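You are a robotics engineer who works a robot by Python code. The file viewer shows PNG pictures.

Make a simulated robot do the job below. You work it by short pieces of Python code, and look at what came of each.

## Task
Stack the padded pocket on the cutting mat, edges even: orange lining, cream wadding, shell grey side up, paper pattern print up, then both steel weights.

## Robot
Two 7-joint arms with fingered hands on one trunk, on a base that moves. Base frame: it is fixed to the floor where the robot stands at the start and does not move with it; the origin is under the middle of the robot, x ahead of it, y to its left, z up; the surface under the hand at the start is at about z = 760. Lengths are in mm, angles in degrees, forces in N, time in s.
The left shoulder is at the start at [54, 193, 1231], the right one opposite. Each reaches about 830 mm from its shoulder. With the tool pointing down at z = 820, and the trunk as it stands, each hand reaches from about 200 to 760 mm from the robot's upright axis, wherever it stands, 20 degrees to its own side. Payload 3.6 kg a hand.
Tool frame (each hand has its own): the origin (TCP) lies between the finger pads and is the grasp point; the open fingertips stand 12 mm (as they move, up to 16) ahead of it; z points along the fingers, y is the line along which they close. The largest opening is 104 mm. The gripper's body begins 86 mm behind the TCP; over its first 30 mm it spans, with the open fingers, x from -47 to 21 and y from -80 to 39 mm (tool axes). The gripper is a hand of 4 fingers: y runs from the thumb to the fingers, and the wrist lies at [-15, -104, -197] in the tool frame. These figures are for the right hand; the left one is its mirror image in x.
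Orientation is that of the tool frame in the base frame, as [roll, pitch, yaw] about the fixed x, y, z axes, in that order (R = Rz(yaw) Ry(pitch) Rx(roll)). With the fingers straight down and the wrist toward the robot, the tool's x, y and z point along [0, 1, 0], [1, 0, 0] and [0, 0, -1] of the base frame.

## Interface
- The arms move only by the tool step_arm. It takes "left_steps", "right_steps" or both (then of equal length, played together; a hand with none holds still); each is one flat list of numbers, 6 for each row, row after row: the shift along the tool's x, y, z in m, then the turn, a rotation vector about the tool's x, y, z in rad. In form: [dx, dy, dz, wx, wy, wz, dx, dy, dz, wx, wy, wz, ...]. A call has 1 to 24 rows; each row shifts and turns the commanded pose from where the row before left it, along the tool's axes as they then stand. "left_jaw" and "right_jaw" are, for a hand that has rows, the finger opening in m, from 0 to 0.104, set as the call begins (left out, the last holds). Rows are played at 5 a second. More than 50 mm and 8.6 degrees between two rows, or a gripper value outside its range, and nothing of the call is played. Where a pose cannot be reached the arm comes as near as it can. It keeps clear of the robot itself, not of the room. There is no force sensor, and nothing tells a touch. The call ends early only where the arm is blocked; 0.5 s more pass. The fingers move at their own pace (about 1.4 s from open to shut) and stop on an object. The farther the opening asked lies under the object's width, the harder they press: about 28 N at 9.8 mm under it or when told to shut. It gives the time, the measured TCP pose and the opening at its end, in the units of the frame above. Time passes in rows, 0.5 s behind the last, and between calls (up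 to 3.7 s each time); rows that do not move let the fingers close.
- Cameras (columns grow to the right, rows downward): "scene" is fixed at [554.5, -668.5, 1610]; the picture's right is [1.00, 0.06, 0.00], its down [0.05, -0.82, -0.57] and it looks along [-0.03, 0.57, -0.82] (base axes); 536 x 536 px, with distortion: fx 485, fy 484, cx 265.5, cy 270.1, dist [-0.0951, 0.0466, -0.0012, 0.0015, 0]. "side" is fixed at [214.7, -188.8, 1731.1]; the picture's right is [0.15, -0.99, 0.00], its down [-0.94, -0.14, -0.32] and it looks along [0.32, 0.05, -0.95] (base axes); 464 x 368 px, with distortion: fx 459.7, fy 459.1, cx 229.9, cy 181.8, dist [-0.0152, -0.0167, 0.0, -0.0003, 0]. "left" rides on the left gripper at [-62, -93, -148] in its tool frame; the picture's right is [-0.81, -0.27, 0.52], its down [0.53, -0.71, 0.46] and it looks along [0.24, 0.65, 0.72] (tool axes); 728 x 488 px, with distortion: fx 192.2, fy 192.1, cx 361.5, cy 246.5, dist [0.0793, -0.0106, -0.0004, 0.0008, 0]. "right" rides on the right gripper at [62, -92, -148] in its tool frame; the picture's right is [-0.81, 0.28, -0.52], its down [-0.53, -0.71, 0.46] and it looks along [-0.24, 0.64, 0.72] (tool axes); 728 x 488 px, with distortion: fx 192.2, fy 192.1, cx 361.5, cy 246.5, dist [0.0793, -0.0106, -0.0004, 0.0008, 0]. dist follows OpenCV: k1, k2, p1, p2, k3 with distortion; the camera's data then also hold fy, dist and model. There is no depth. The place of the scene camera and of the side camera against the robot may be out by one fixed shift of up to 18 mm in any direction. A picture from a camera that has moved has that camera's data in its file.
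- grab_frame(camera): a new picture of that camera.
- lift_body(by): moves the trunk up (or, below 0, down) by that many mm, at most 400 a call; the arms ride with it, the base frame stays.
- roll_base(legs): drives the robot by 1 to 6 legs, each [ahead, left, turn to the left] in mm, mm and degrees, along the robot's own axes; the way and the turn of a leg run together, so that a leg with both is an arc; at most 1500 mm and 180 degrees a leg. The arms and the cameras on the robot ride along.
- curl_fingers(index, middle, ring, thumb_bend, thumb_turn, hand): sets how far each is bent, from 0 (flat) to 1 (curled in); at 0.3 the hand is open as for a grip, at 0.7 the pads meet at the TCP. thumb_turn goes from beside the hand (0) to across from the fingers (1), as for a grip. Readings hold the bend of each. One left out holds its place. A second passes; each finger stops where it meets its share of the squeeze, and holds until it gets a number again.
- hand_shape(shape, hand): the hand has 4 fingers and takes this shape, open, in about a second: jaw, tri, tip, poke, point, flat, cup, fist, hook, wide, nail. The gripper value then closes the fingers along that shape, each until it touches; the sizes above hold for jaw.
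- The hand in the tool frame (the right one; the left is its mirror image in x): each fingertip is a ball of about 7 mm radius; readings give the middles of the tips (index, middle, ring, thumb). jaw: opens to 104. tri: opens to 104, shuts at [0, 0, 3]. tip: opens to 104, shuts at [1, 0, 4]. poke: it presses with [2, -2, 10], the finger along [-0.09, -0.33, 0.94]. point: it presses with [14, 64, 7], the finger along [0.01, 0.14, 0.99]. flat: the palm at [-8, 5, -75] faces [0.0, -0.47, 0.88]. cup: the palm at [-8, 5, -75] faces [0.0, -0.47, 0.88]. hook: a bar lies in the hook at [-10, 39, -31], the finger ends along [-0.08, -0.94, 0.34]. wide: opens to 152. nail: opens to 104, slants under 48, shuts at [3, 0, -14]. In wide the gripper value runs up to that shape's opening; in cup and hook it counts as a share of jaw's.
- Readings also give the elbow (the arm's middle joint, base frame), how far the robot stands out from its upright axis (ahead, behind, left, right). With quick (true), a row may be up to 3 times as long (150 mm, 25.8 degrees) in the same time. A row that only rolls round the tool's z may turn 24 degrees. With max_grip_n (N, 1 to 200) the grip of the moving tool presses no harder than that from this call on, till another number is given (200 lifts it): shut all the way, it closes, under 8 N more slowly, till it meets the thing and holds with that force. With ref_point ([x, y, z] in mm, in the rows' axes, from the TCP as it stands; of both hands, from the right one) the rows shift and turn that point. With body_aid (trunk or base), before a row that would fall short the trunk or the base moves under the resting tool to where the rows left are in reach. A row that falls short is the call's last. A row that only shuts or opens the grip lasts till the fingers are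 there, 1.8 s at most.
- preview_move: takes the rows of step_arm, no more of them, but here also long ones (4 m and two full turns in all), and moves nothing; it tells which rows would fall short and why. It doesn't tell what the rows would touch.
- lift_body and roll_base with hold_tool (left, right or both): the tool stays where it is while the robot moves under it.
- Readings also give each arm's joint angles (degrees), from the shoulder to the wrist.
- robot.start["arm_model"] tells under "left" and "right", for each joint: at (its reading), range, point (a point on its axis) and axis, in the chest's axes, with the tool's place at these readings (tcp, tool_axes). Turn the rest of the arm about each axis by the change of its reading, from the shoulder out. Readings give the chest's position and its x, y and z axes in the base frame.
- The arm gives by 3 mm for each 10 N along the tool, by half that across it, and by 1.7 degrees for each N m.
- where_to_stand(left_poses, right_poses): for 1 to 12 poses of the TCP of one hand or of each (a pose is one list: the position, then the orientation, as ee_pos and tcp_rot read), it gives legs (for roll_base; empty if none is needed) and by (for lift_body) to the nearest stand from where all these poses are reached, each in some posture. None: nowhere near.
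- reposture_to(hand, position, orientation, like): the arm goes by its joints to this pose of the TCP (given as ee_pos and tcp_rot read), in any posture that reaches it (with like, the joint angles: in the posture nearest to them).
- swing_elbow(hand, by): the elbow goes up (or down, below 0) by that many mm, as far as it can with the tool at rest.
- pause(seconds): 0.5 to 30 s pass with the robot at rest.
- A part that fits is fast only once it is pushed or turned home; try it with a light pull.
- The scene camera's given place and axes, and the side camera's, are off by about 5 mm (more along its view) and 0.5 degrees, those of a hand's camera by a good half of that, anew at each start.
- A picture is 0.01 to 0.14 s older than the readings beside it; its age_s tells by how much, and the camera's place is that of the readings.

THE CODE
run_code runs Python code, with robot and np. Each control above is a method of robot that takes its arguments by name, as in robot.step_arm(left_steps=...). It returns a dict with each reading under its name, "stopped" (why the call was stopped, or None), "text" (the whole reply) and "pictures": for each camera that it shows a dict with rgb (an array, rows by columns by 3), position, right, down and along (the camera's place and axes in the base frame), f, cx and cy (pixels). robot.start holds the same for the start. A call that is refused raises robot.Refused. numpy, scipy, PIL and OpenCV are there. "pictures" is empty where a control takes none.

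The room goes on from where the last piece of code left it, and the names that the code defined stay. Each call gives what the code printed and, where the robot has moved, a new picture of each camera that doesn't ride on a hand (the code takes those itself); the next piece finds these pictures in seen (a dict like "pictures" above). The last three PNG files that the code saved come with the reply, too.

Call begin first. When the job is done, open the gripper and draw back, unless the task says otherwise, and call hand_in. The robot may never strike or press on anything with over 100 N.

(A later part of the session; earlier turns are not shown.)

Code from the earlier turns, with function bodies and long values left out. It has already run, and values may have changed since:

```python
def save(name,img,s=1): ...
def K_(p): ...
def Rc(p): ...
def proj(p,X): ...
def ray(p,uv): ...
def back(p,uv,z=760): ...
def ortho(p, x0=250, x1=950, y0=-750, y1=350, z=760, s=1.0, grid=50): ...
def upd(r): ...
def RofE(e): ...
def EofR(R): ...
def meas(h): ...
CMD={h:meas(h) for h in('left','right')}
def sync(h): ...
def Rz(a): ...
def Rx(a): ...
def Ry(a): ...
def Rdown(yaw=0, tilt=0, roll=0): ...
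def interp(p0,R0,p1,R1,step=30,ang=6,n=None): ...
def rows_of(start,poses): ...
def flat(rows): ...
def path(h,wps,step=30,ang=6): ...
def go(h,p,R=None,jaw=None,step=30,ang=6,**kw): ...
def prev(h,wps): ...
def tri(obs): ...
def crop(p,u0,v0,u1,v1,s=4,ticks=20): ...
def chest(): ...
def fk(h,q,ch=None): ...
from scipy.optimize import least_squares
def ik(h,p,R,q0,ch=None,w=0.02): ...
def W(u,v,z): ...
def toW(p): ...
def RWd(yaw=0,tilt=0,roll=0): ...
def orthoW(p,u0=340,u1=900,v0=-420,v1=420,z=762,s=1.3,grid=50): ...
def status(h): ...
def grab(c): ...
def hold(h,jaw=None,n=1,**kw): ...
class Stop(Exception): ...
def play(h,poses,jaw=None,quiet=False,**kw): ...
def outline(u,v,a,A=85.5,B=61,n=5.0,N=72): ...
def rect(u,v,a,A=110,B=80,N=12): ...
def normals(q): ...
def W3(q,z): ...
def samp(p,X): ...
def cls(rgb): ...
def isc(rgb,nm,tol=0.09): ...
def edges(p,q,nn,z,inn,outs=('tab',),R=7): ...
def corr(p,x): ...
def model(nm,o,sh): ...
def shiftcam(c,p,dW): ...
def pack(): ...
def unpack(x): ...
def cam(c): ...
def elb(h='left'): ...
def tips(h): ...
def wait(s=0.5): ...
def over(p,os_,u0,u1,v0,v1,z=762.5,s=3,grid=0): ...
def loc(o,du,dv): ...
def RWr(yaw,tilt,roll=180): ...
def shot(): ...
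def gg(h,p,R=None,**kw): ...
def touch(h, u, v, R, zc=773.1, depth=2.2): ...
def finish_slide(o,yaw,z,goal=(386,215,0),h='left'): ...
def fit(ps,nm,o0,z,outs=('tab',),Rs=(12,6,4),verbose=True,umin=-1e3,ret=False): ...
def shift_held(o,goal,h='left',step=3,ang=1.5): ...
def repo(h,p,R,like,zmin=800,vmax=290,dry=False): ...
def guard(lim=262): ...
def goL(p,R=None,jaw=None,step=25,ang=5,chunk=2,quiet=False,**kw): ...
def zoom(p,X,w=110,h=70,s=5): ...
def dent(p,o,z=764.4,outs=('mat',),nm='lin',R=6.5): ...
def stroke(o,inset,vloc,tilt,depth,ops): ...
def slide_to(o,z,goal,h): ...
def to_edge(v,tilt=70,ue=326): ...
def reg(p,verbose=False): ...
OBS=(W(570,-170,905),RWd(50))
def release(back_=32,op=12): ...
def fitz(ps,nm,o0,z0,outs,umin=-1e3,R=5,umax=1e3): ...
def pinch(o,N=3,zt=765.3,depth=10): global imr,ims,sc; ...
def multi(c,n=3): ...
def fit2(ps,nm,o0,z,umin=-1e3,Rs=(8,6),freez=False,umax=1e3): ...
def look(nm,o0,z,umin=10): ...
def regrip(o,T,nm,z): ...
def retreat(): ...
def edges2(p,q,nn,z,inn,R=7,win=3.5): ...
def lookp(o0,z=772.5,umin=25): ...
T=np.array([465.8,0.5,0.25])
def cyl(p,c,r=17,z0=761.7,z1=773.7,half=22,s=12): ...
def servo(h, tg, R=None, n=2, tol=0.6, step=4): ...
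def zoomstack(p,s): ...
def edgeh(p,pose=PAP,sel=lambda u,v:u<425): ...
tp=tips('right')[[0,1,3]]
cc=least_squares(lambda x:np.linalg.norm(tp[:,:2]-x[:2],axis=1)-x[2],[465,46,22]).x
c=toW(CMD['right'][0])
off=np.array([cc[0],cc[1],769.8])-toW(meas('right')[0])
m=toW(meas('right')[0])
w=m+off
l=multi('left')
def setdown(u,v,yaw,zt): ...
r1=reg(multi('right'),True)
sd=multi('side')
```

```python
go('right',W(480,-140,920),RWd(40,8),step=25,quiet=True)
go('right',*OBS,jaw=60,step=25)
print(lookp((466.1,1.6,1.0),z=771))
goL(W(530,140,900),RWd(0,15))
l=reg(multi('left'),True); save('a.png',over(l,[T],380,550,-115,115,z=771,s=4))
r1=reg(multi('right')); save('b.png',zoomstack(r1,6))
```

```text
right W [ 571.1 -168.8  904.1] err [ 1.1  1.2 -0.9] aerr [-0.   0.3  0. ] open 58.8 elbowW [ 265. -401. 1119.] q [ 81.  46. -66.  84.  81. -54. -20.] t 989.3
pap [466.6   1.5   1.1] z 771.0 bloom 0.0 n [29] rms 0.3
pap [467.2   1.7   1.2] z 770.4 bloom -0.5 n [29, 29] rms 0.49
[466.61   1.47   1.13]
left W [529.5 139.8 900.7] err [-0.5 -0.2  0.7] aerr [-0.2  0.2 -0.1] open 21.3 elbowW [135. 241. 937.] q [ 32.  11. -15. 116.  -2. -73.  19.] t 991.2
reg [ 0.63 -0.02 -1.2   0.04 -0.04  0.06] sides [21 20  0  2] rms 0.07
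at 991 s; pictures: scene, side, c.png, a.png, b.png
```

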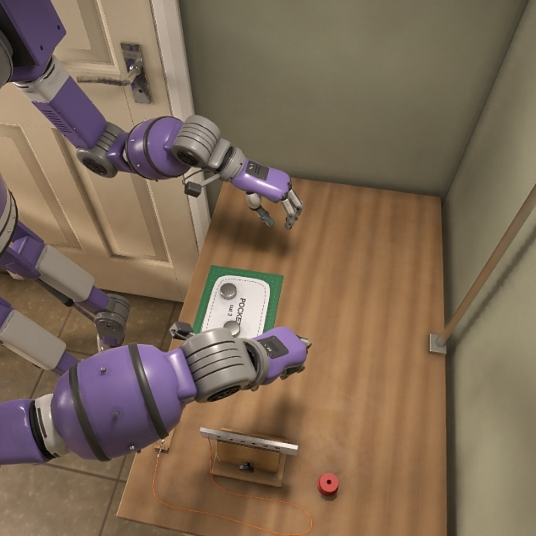

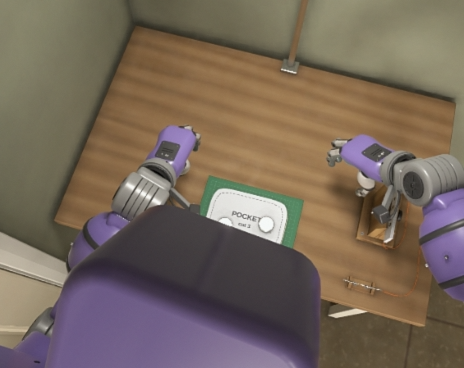

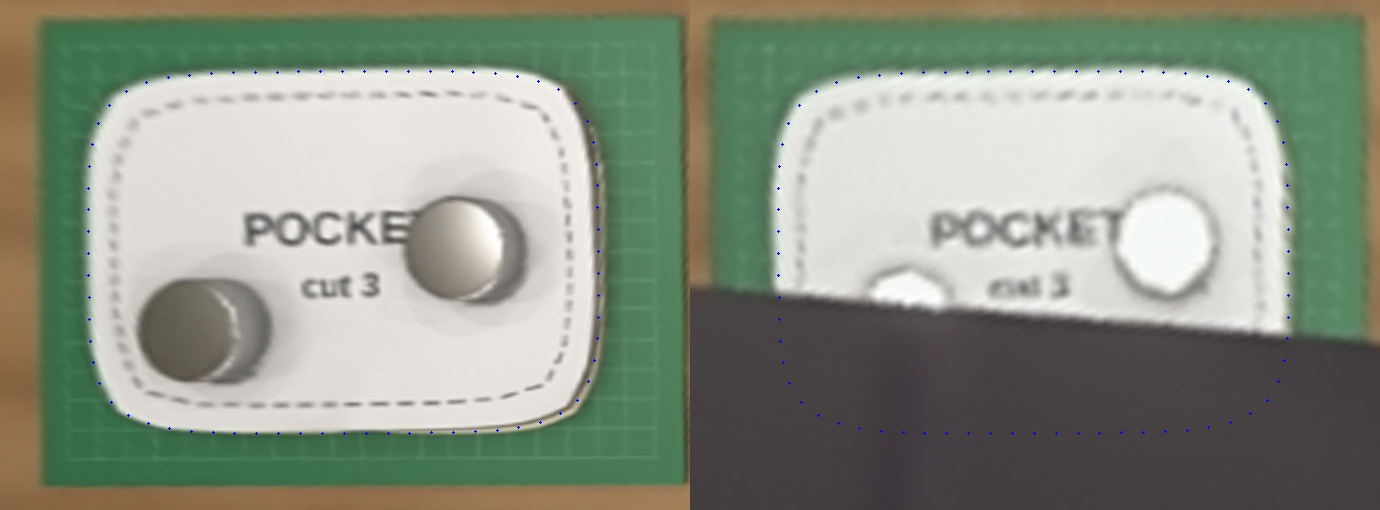

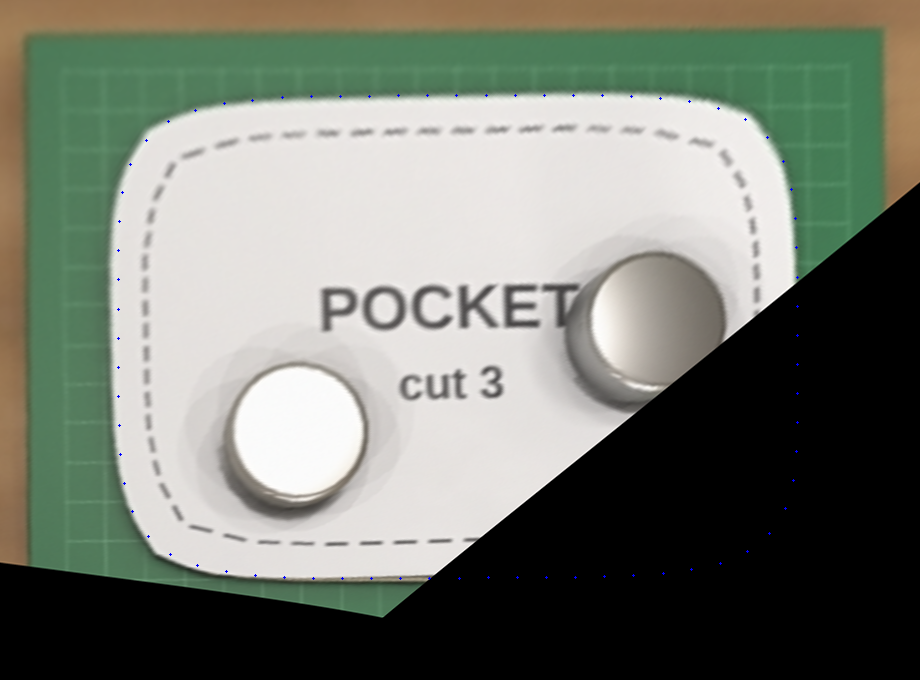

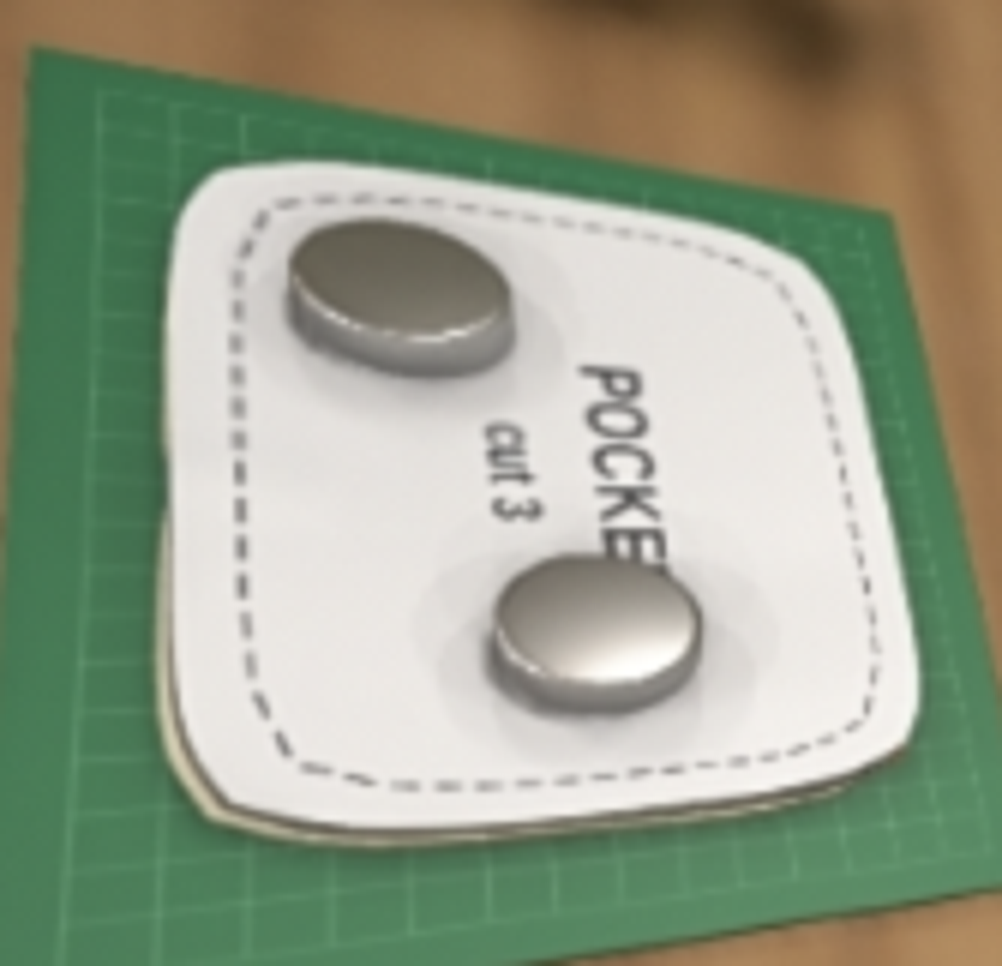

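```python
go('right',W(540,-230,980),RWd(30,5),jaw=90,step=25,max_grip_n=200)
go('right',W(440,-330,1010),RWd(10,10),step=25)
goL(W(520,140,970),RWd(0,20),jaw=90,max_grip_n=200)
guard(250); status('left')
wait(3.0)
sc=multi('scene'); s0=robot.start['pictures']['scene']['rgb']
save('a.png',np.hstack([s0,sc['rgb']]),1.4)
save('b.png',over(reg(sc),[T],380,550,-115,115,z=771,s=4))
```

```text
right W [ 539.5 -229.2  982.1] err [-0.5  0.8  2.1] aerr [-0.2 -0.  -0.1] open 90.7 elbowW [ 200. -456. 1157.] q [ 79.  63. -60. 106.  69. -52.  11.] t 992.6
right W [ 440.6 -329.1 1008.4] err [ 0.6  0.9 -1.6] aerr [-0.   0.  -0.1] open 90.7 elbowW [  59. -503. 1245.] q [ 68.  96. -59. 129.  55. -38.  42.] t 994.2
left W [519.5 138.7 970.3] err [-0.5 -1.3  0.3] aerr [ 0.1  0.2 -0.1] open 89.6 elbowW [148. 253. 939.] q [ 35.  12. -16. 126.  -2. -81.  20.] t 995.7
left W [519.4 139.  969.8] err [-0.6 -1.  -0.2] aerr [ 0.1  0.2 -0.1] open 89.6 elbowW [140. 209. 932.] q [ 33.   4. -10. 126.  -5. -81.  11.] t 996.6
at 1000 s; pictures: scene, side, a.png, b.png
```

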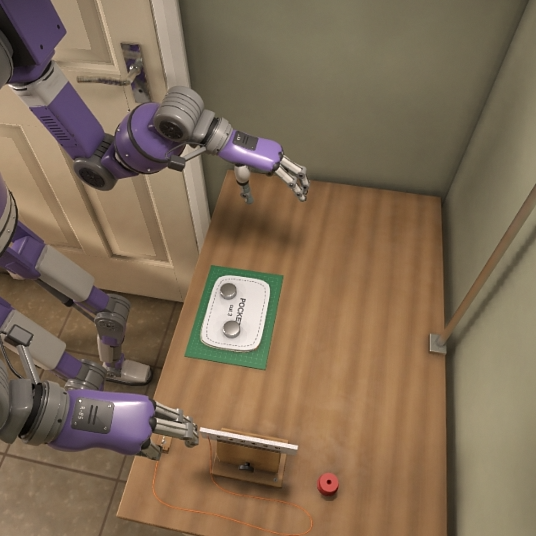

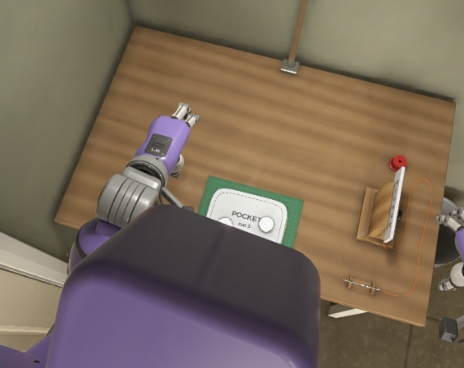

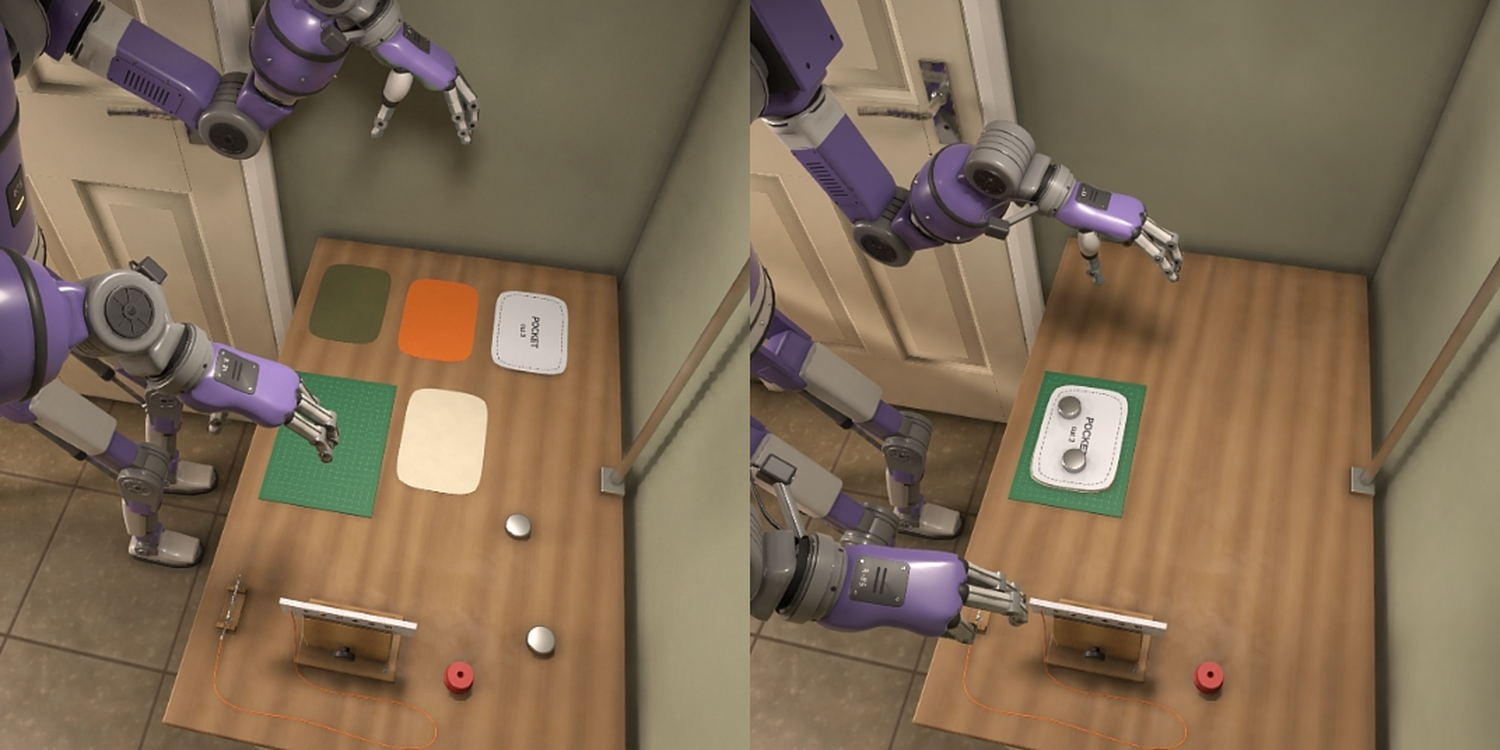

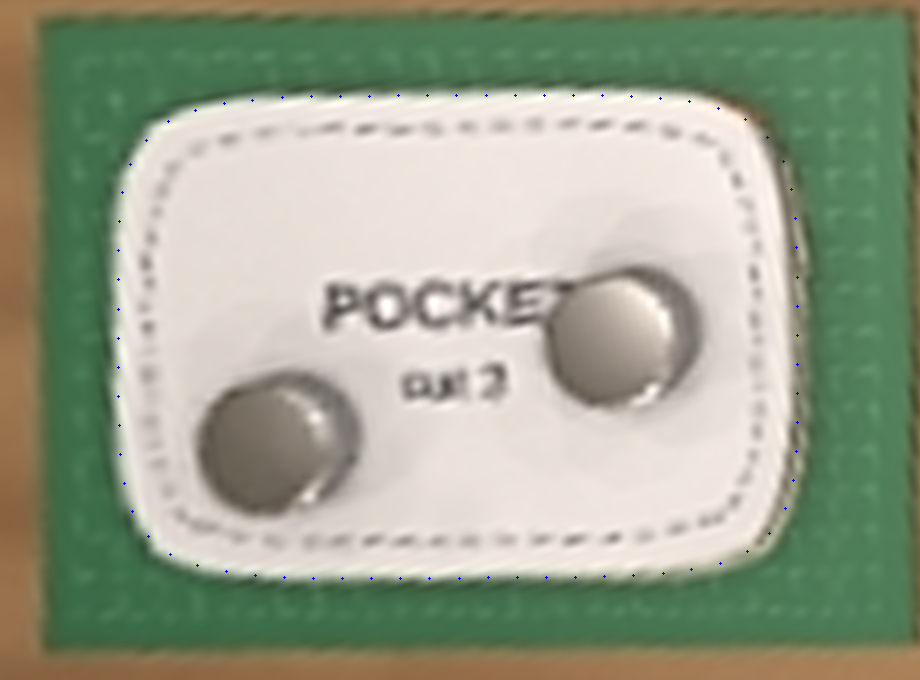

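Request:
hand_in()

```text
Handed in.
```

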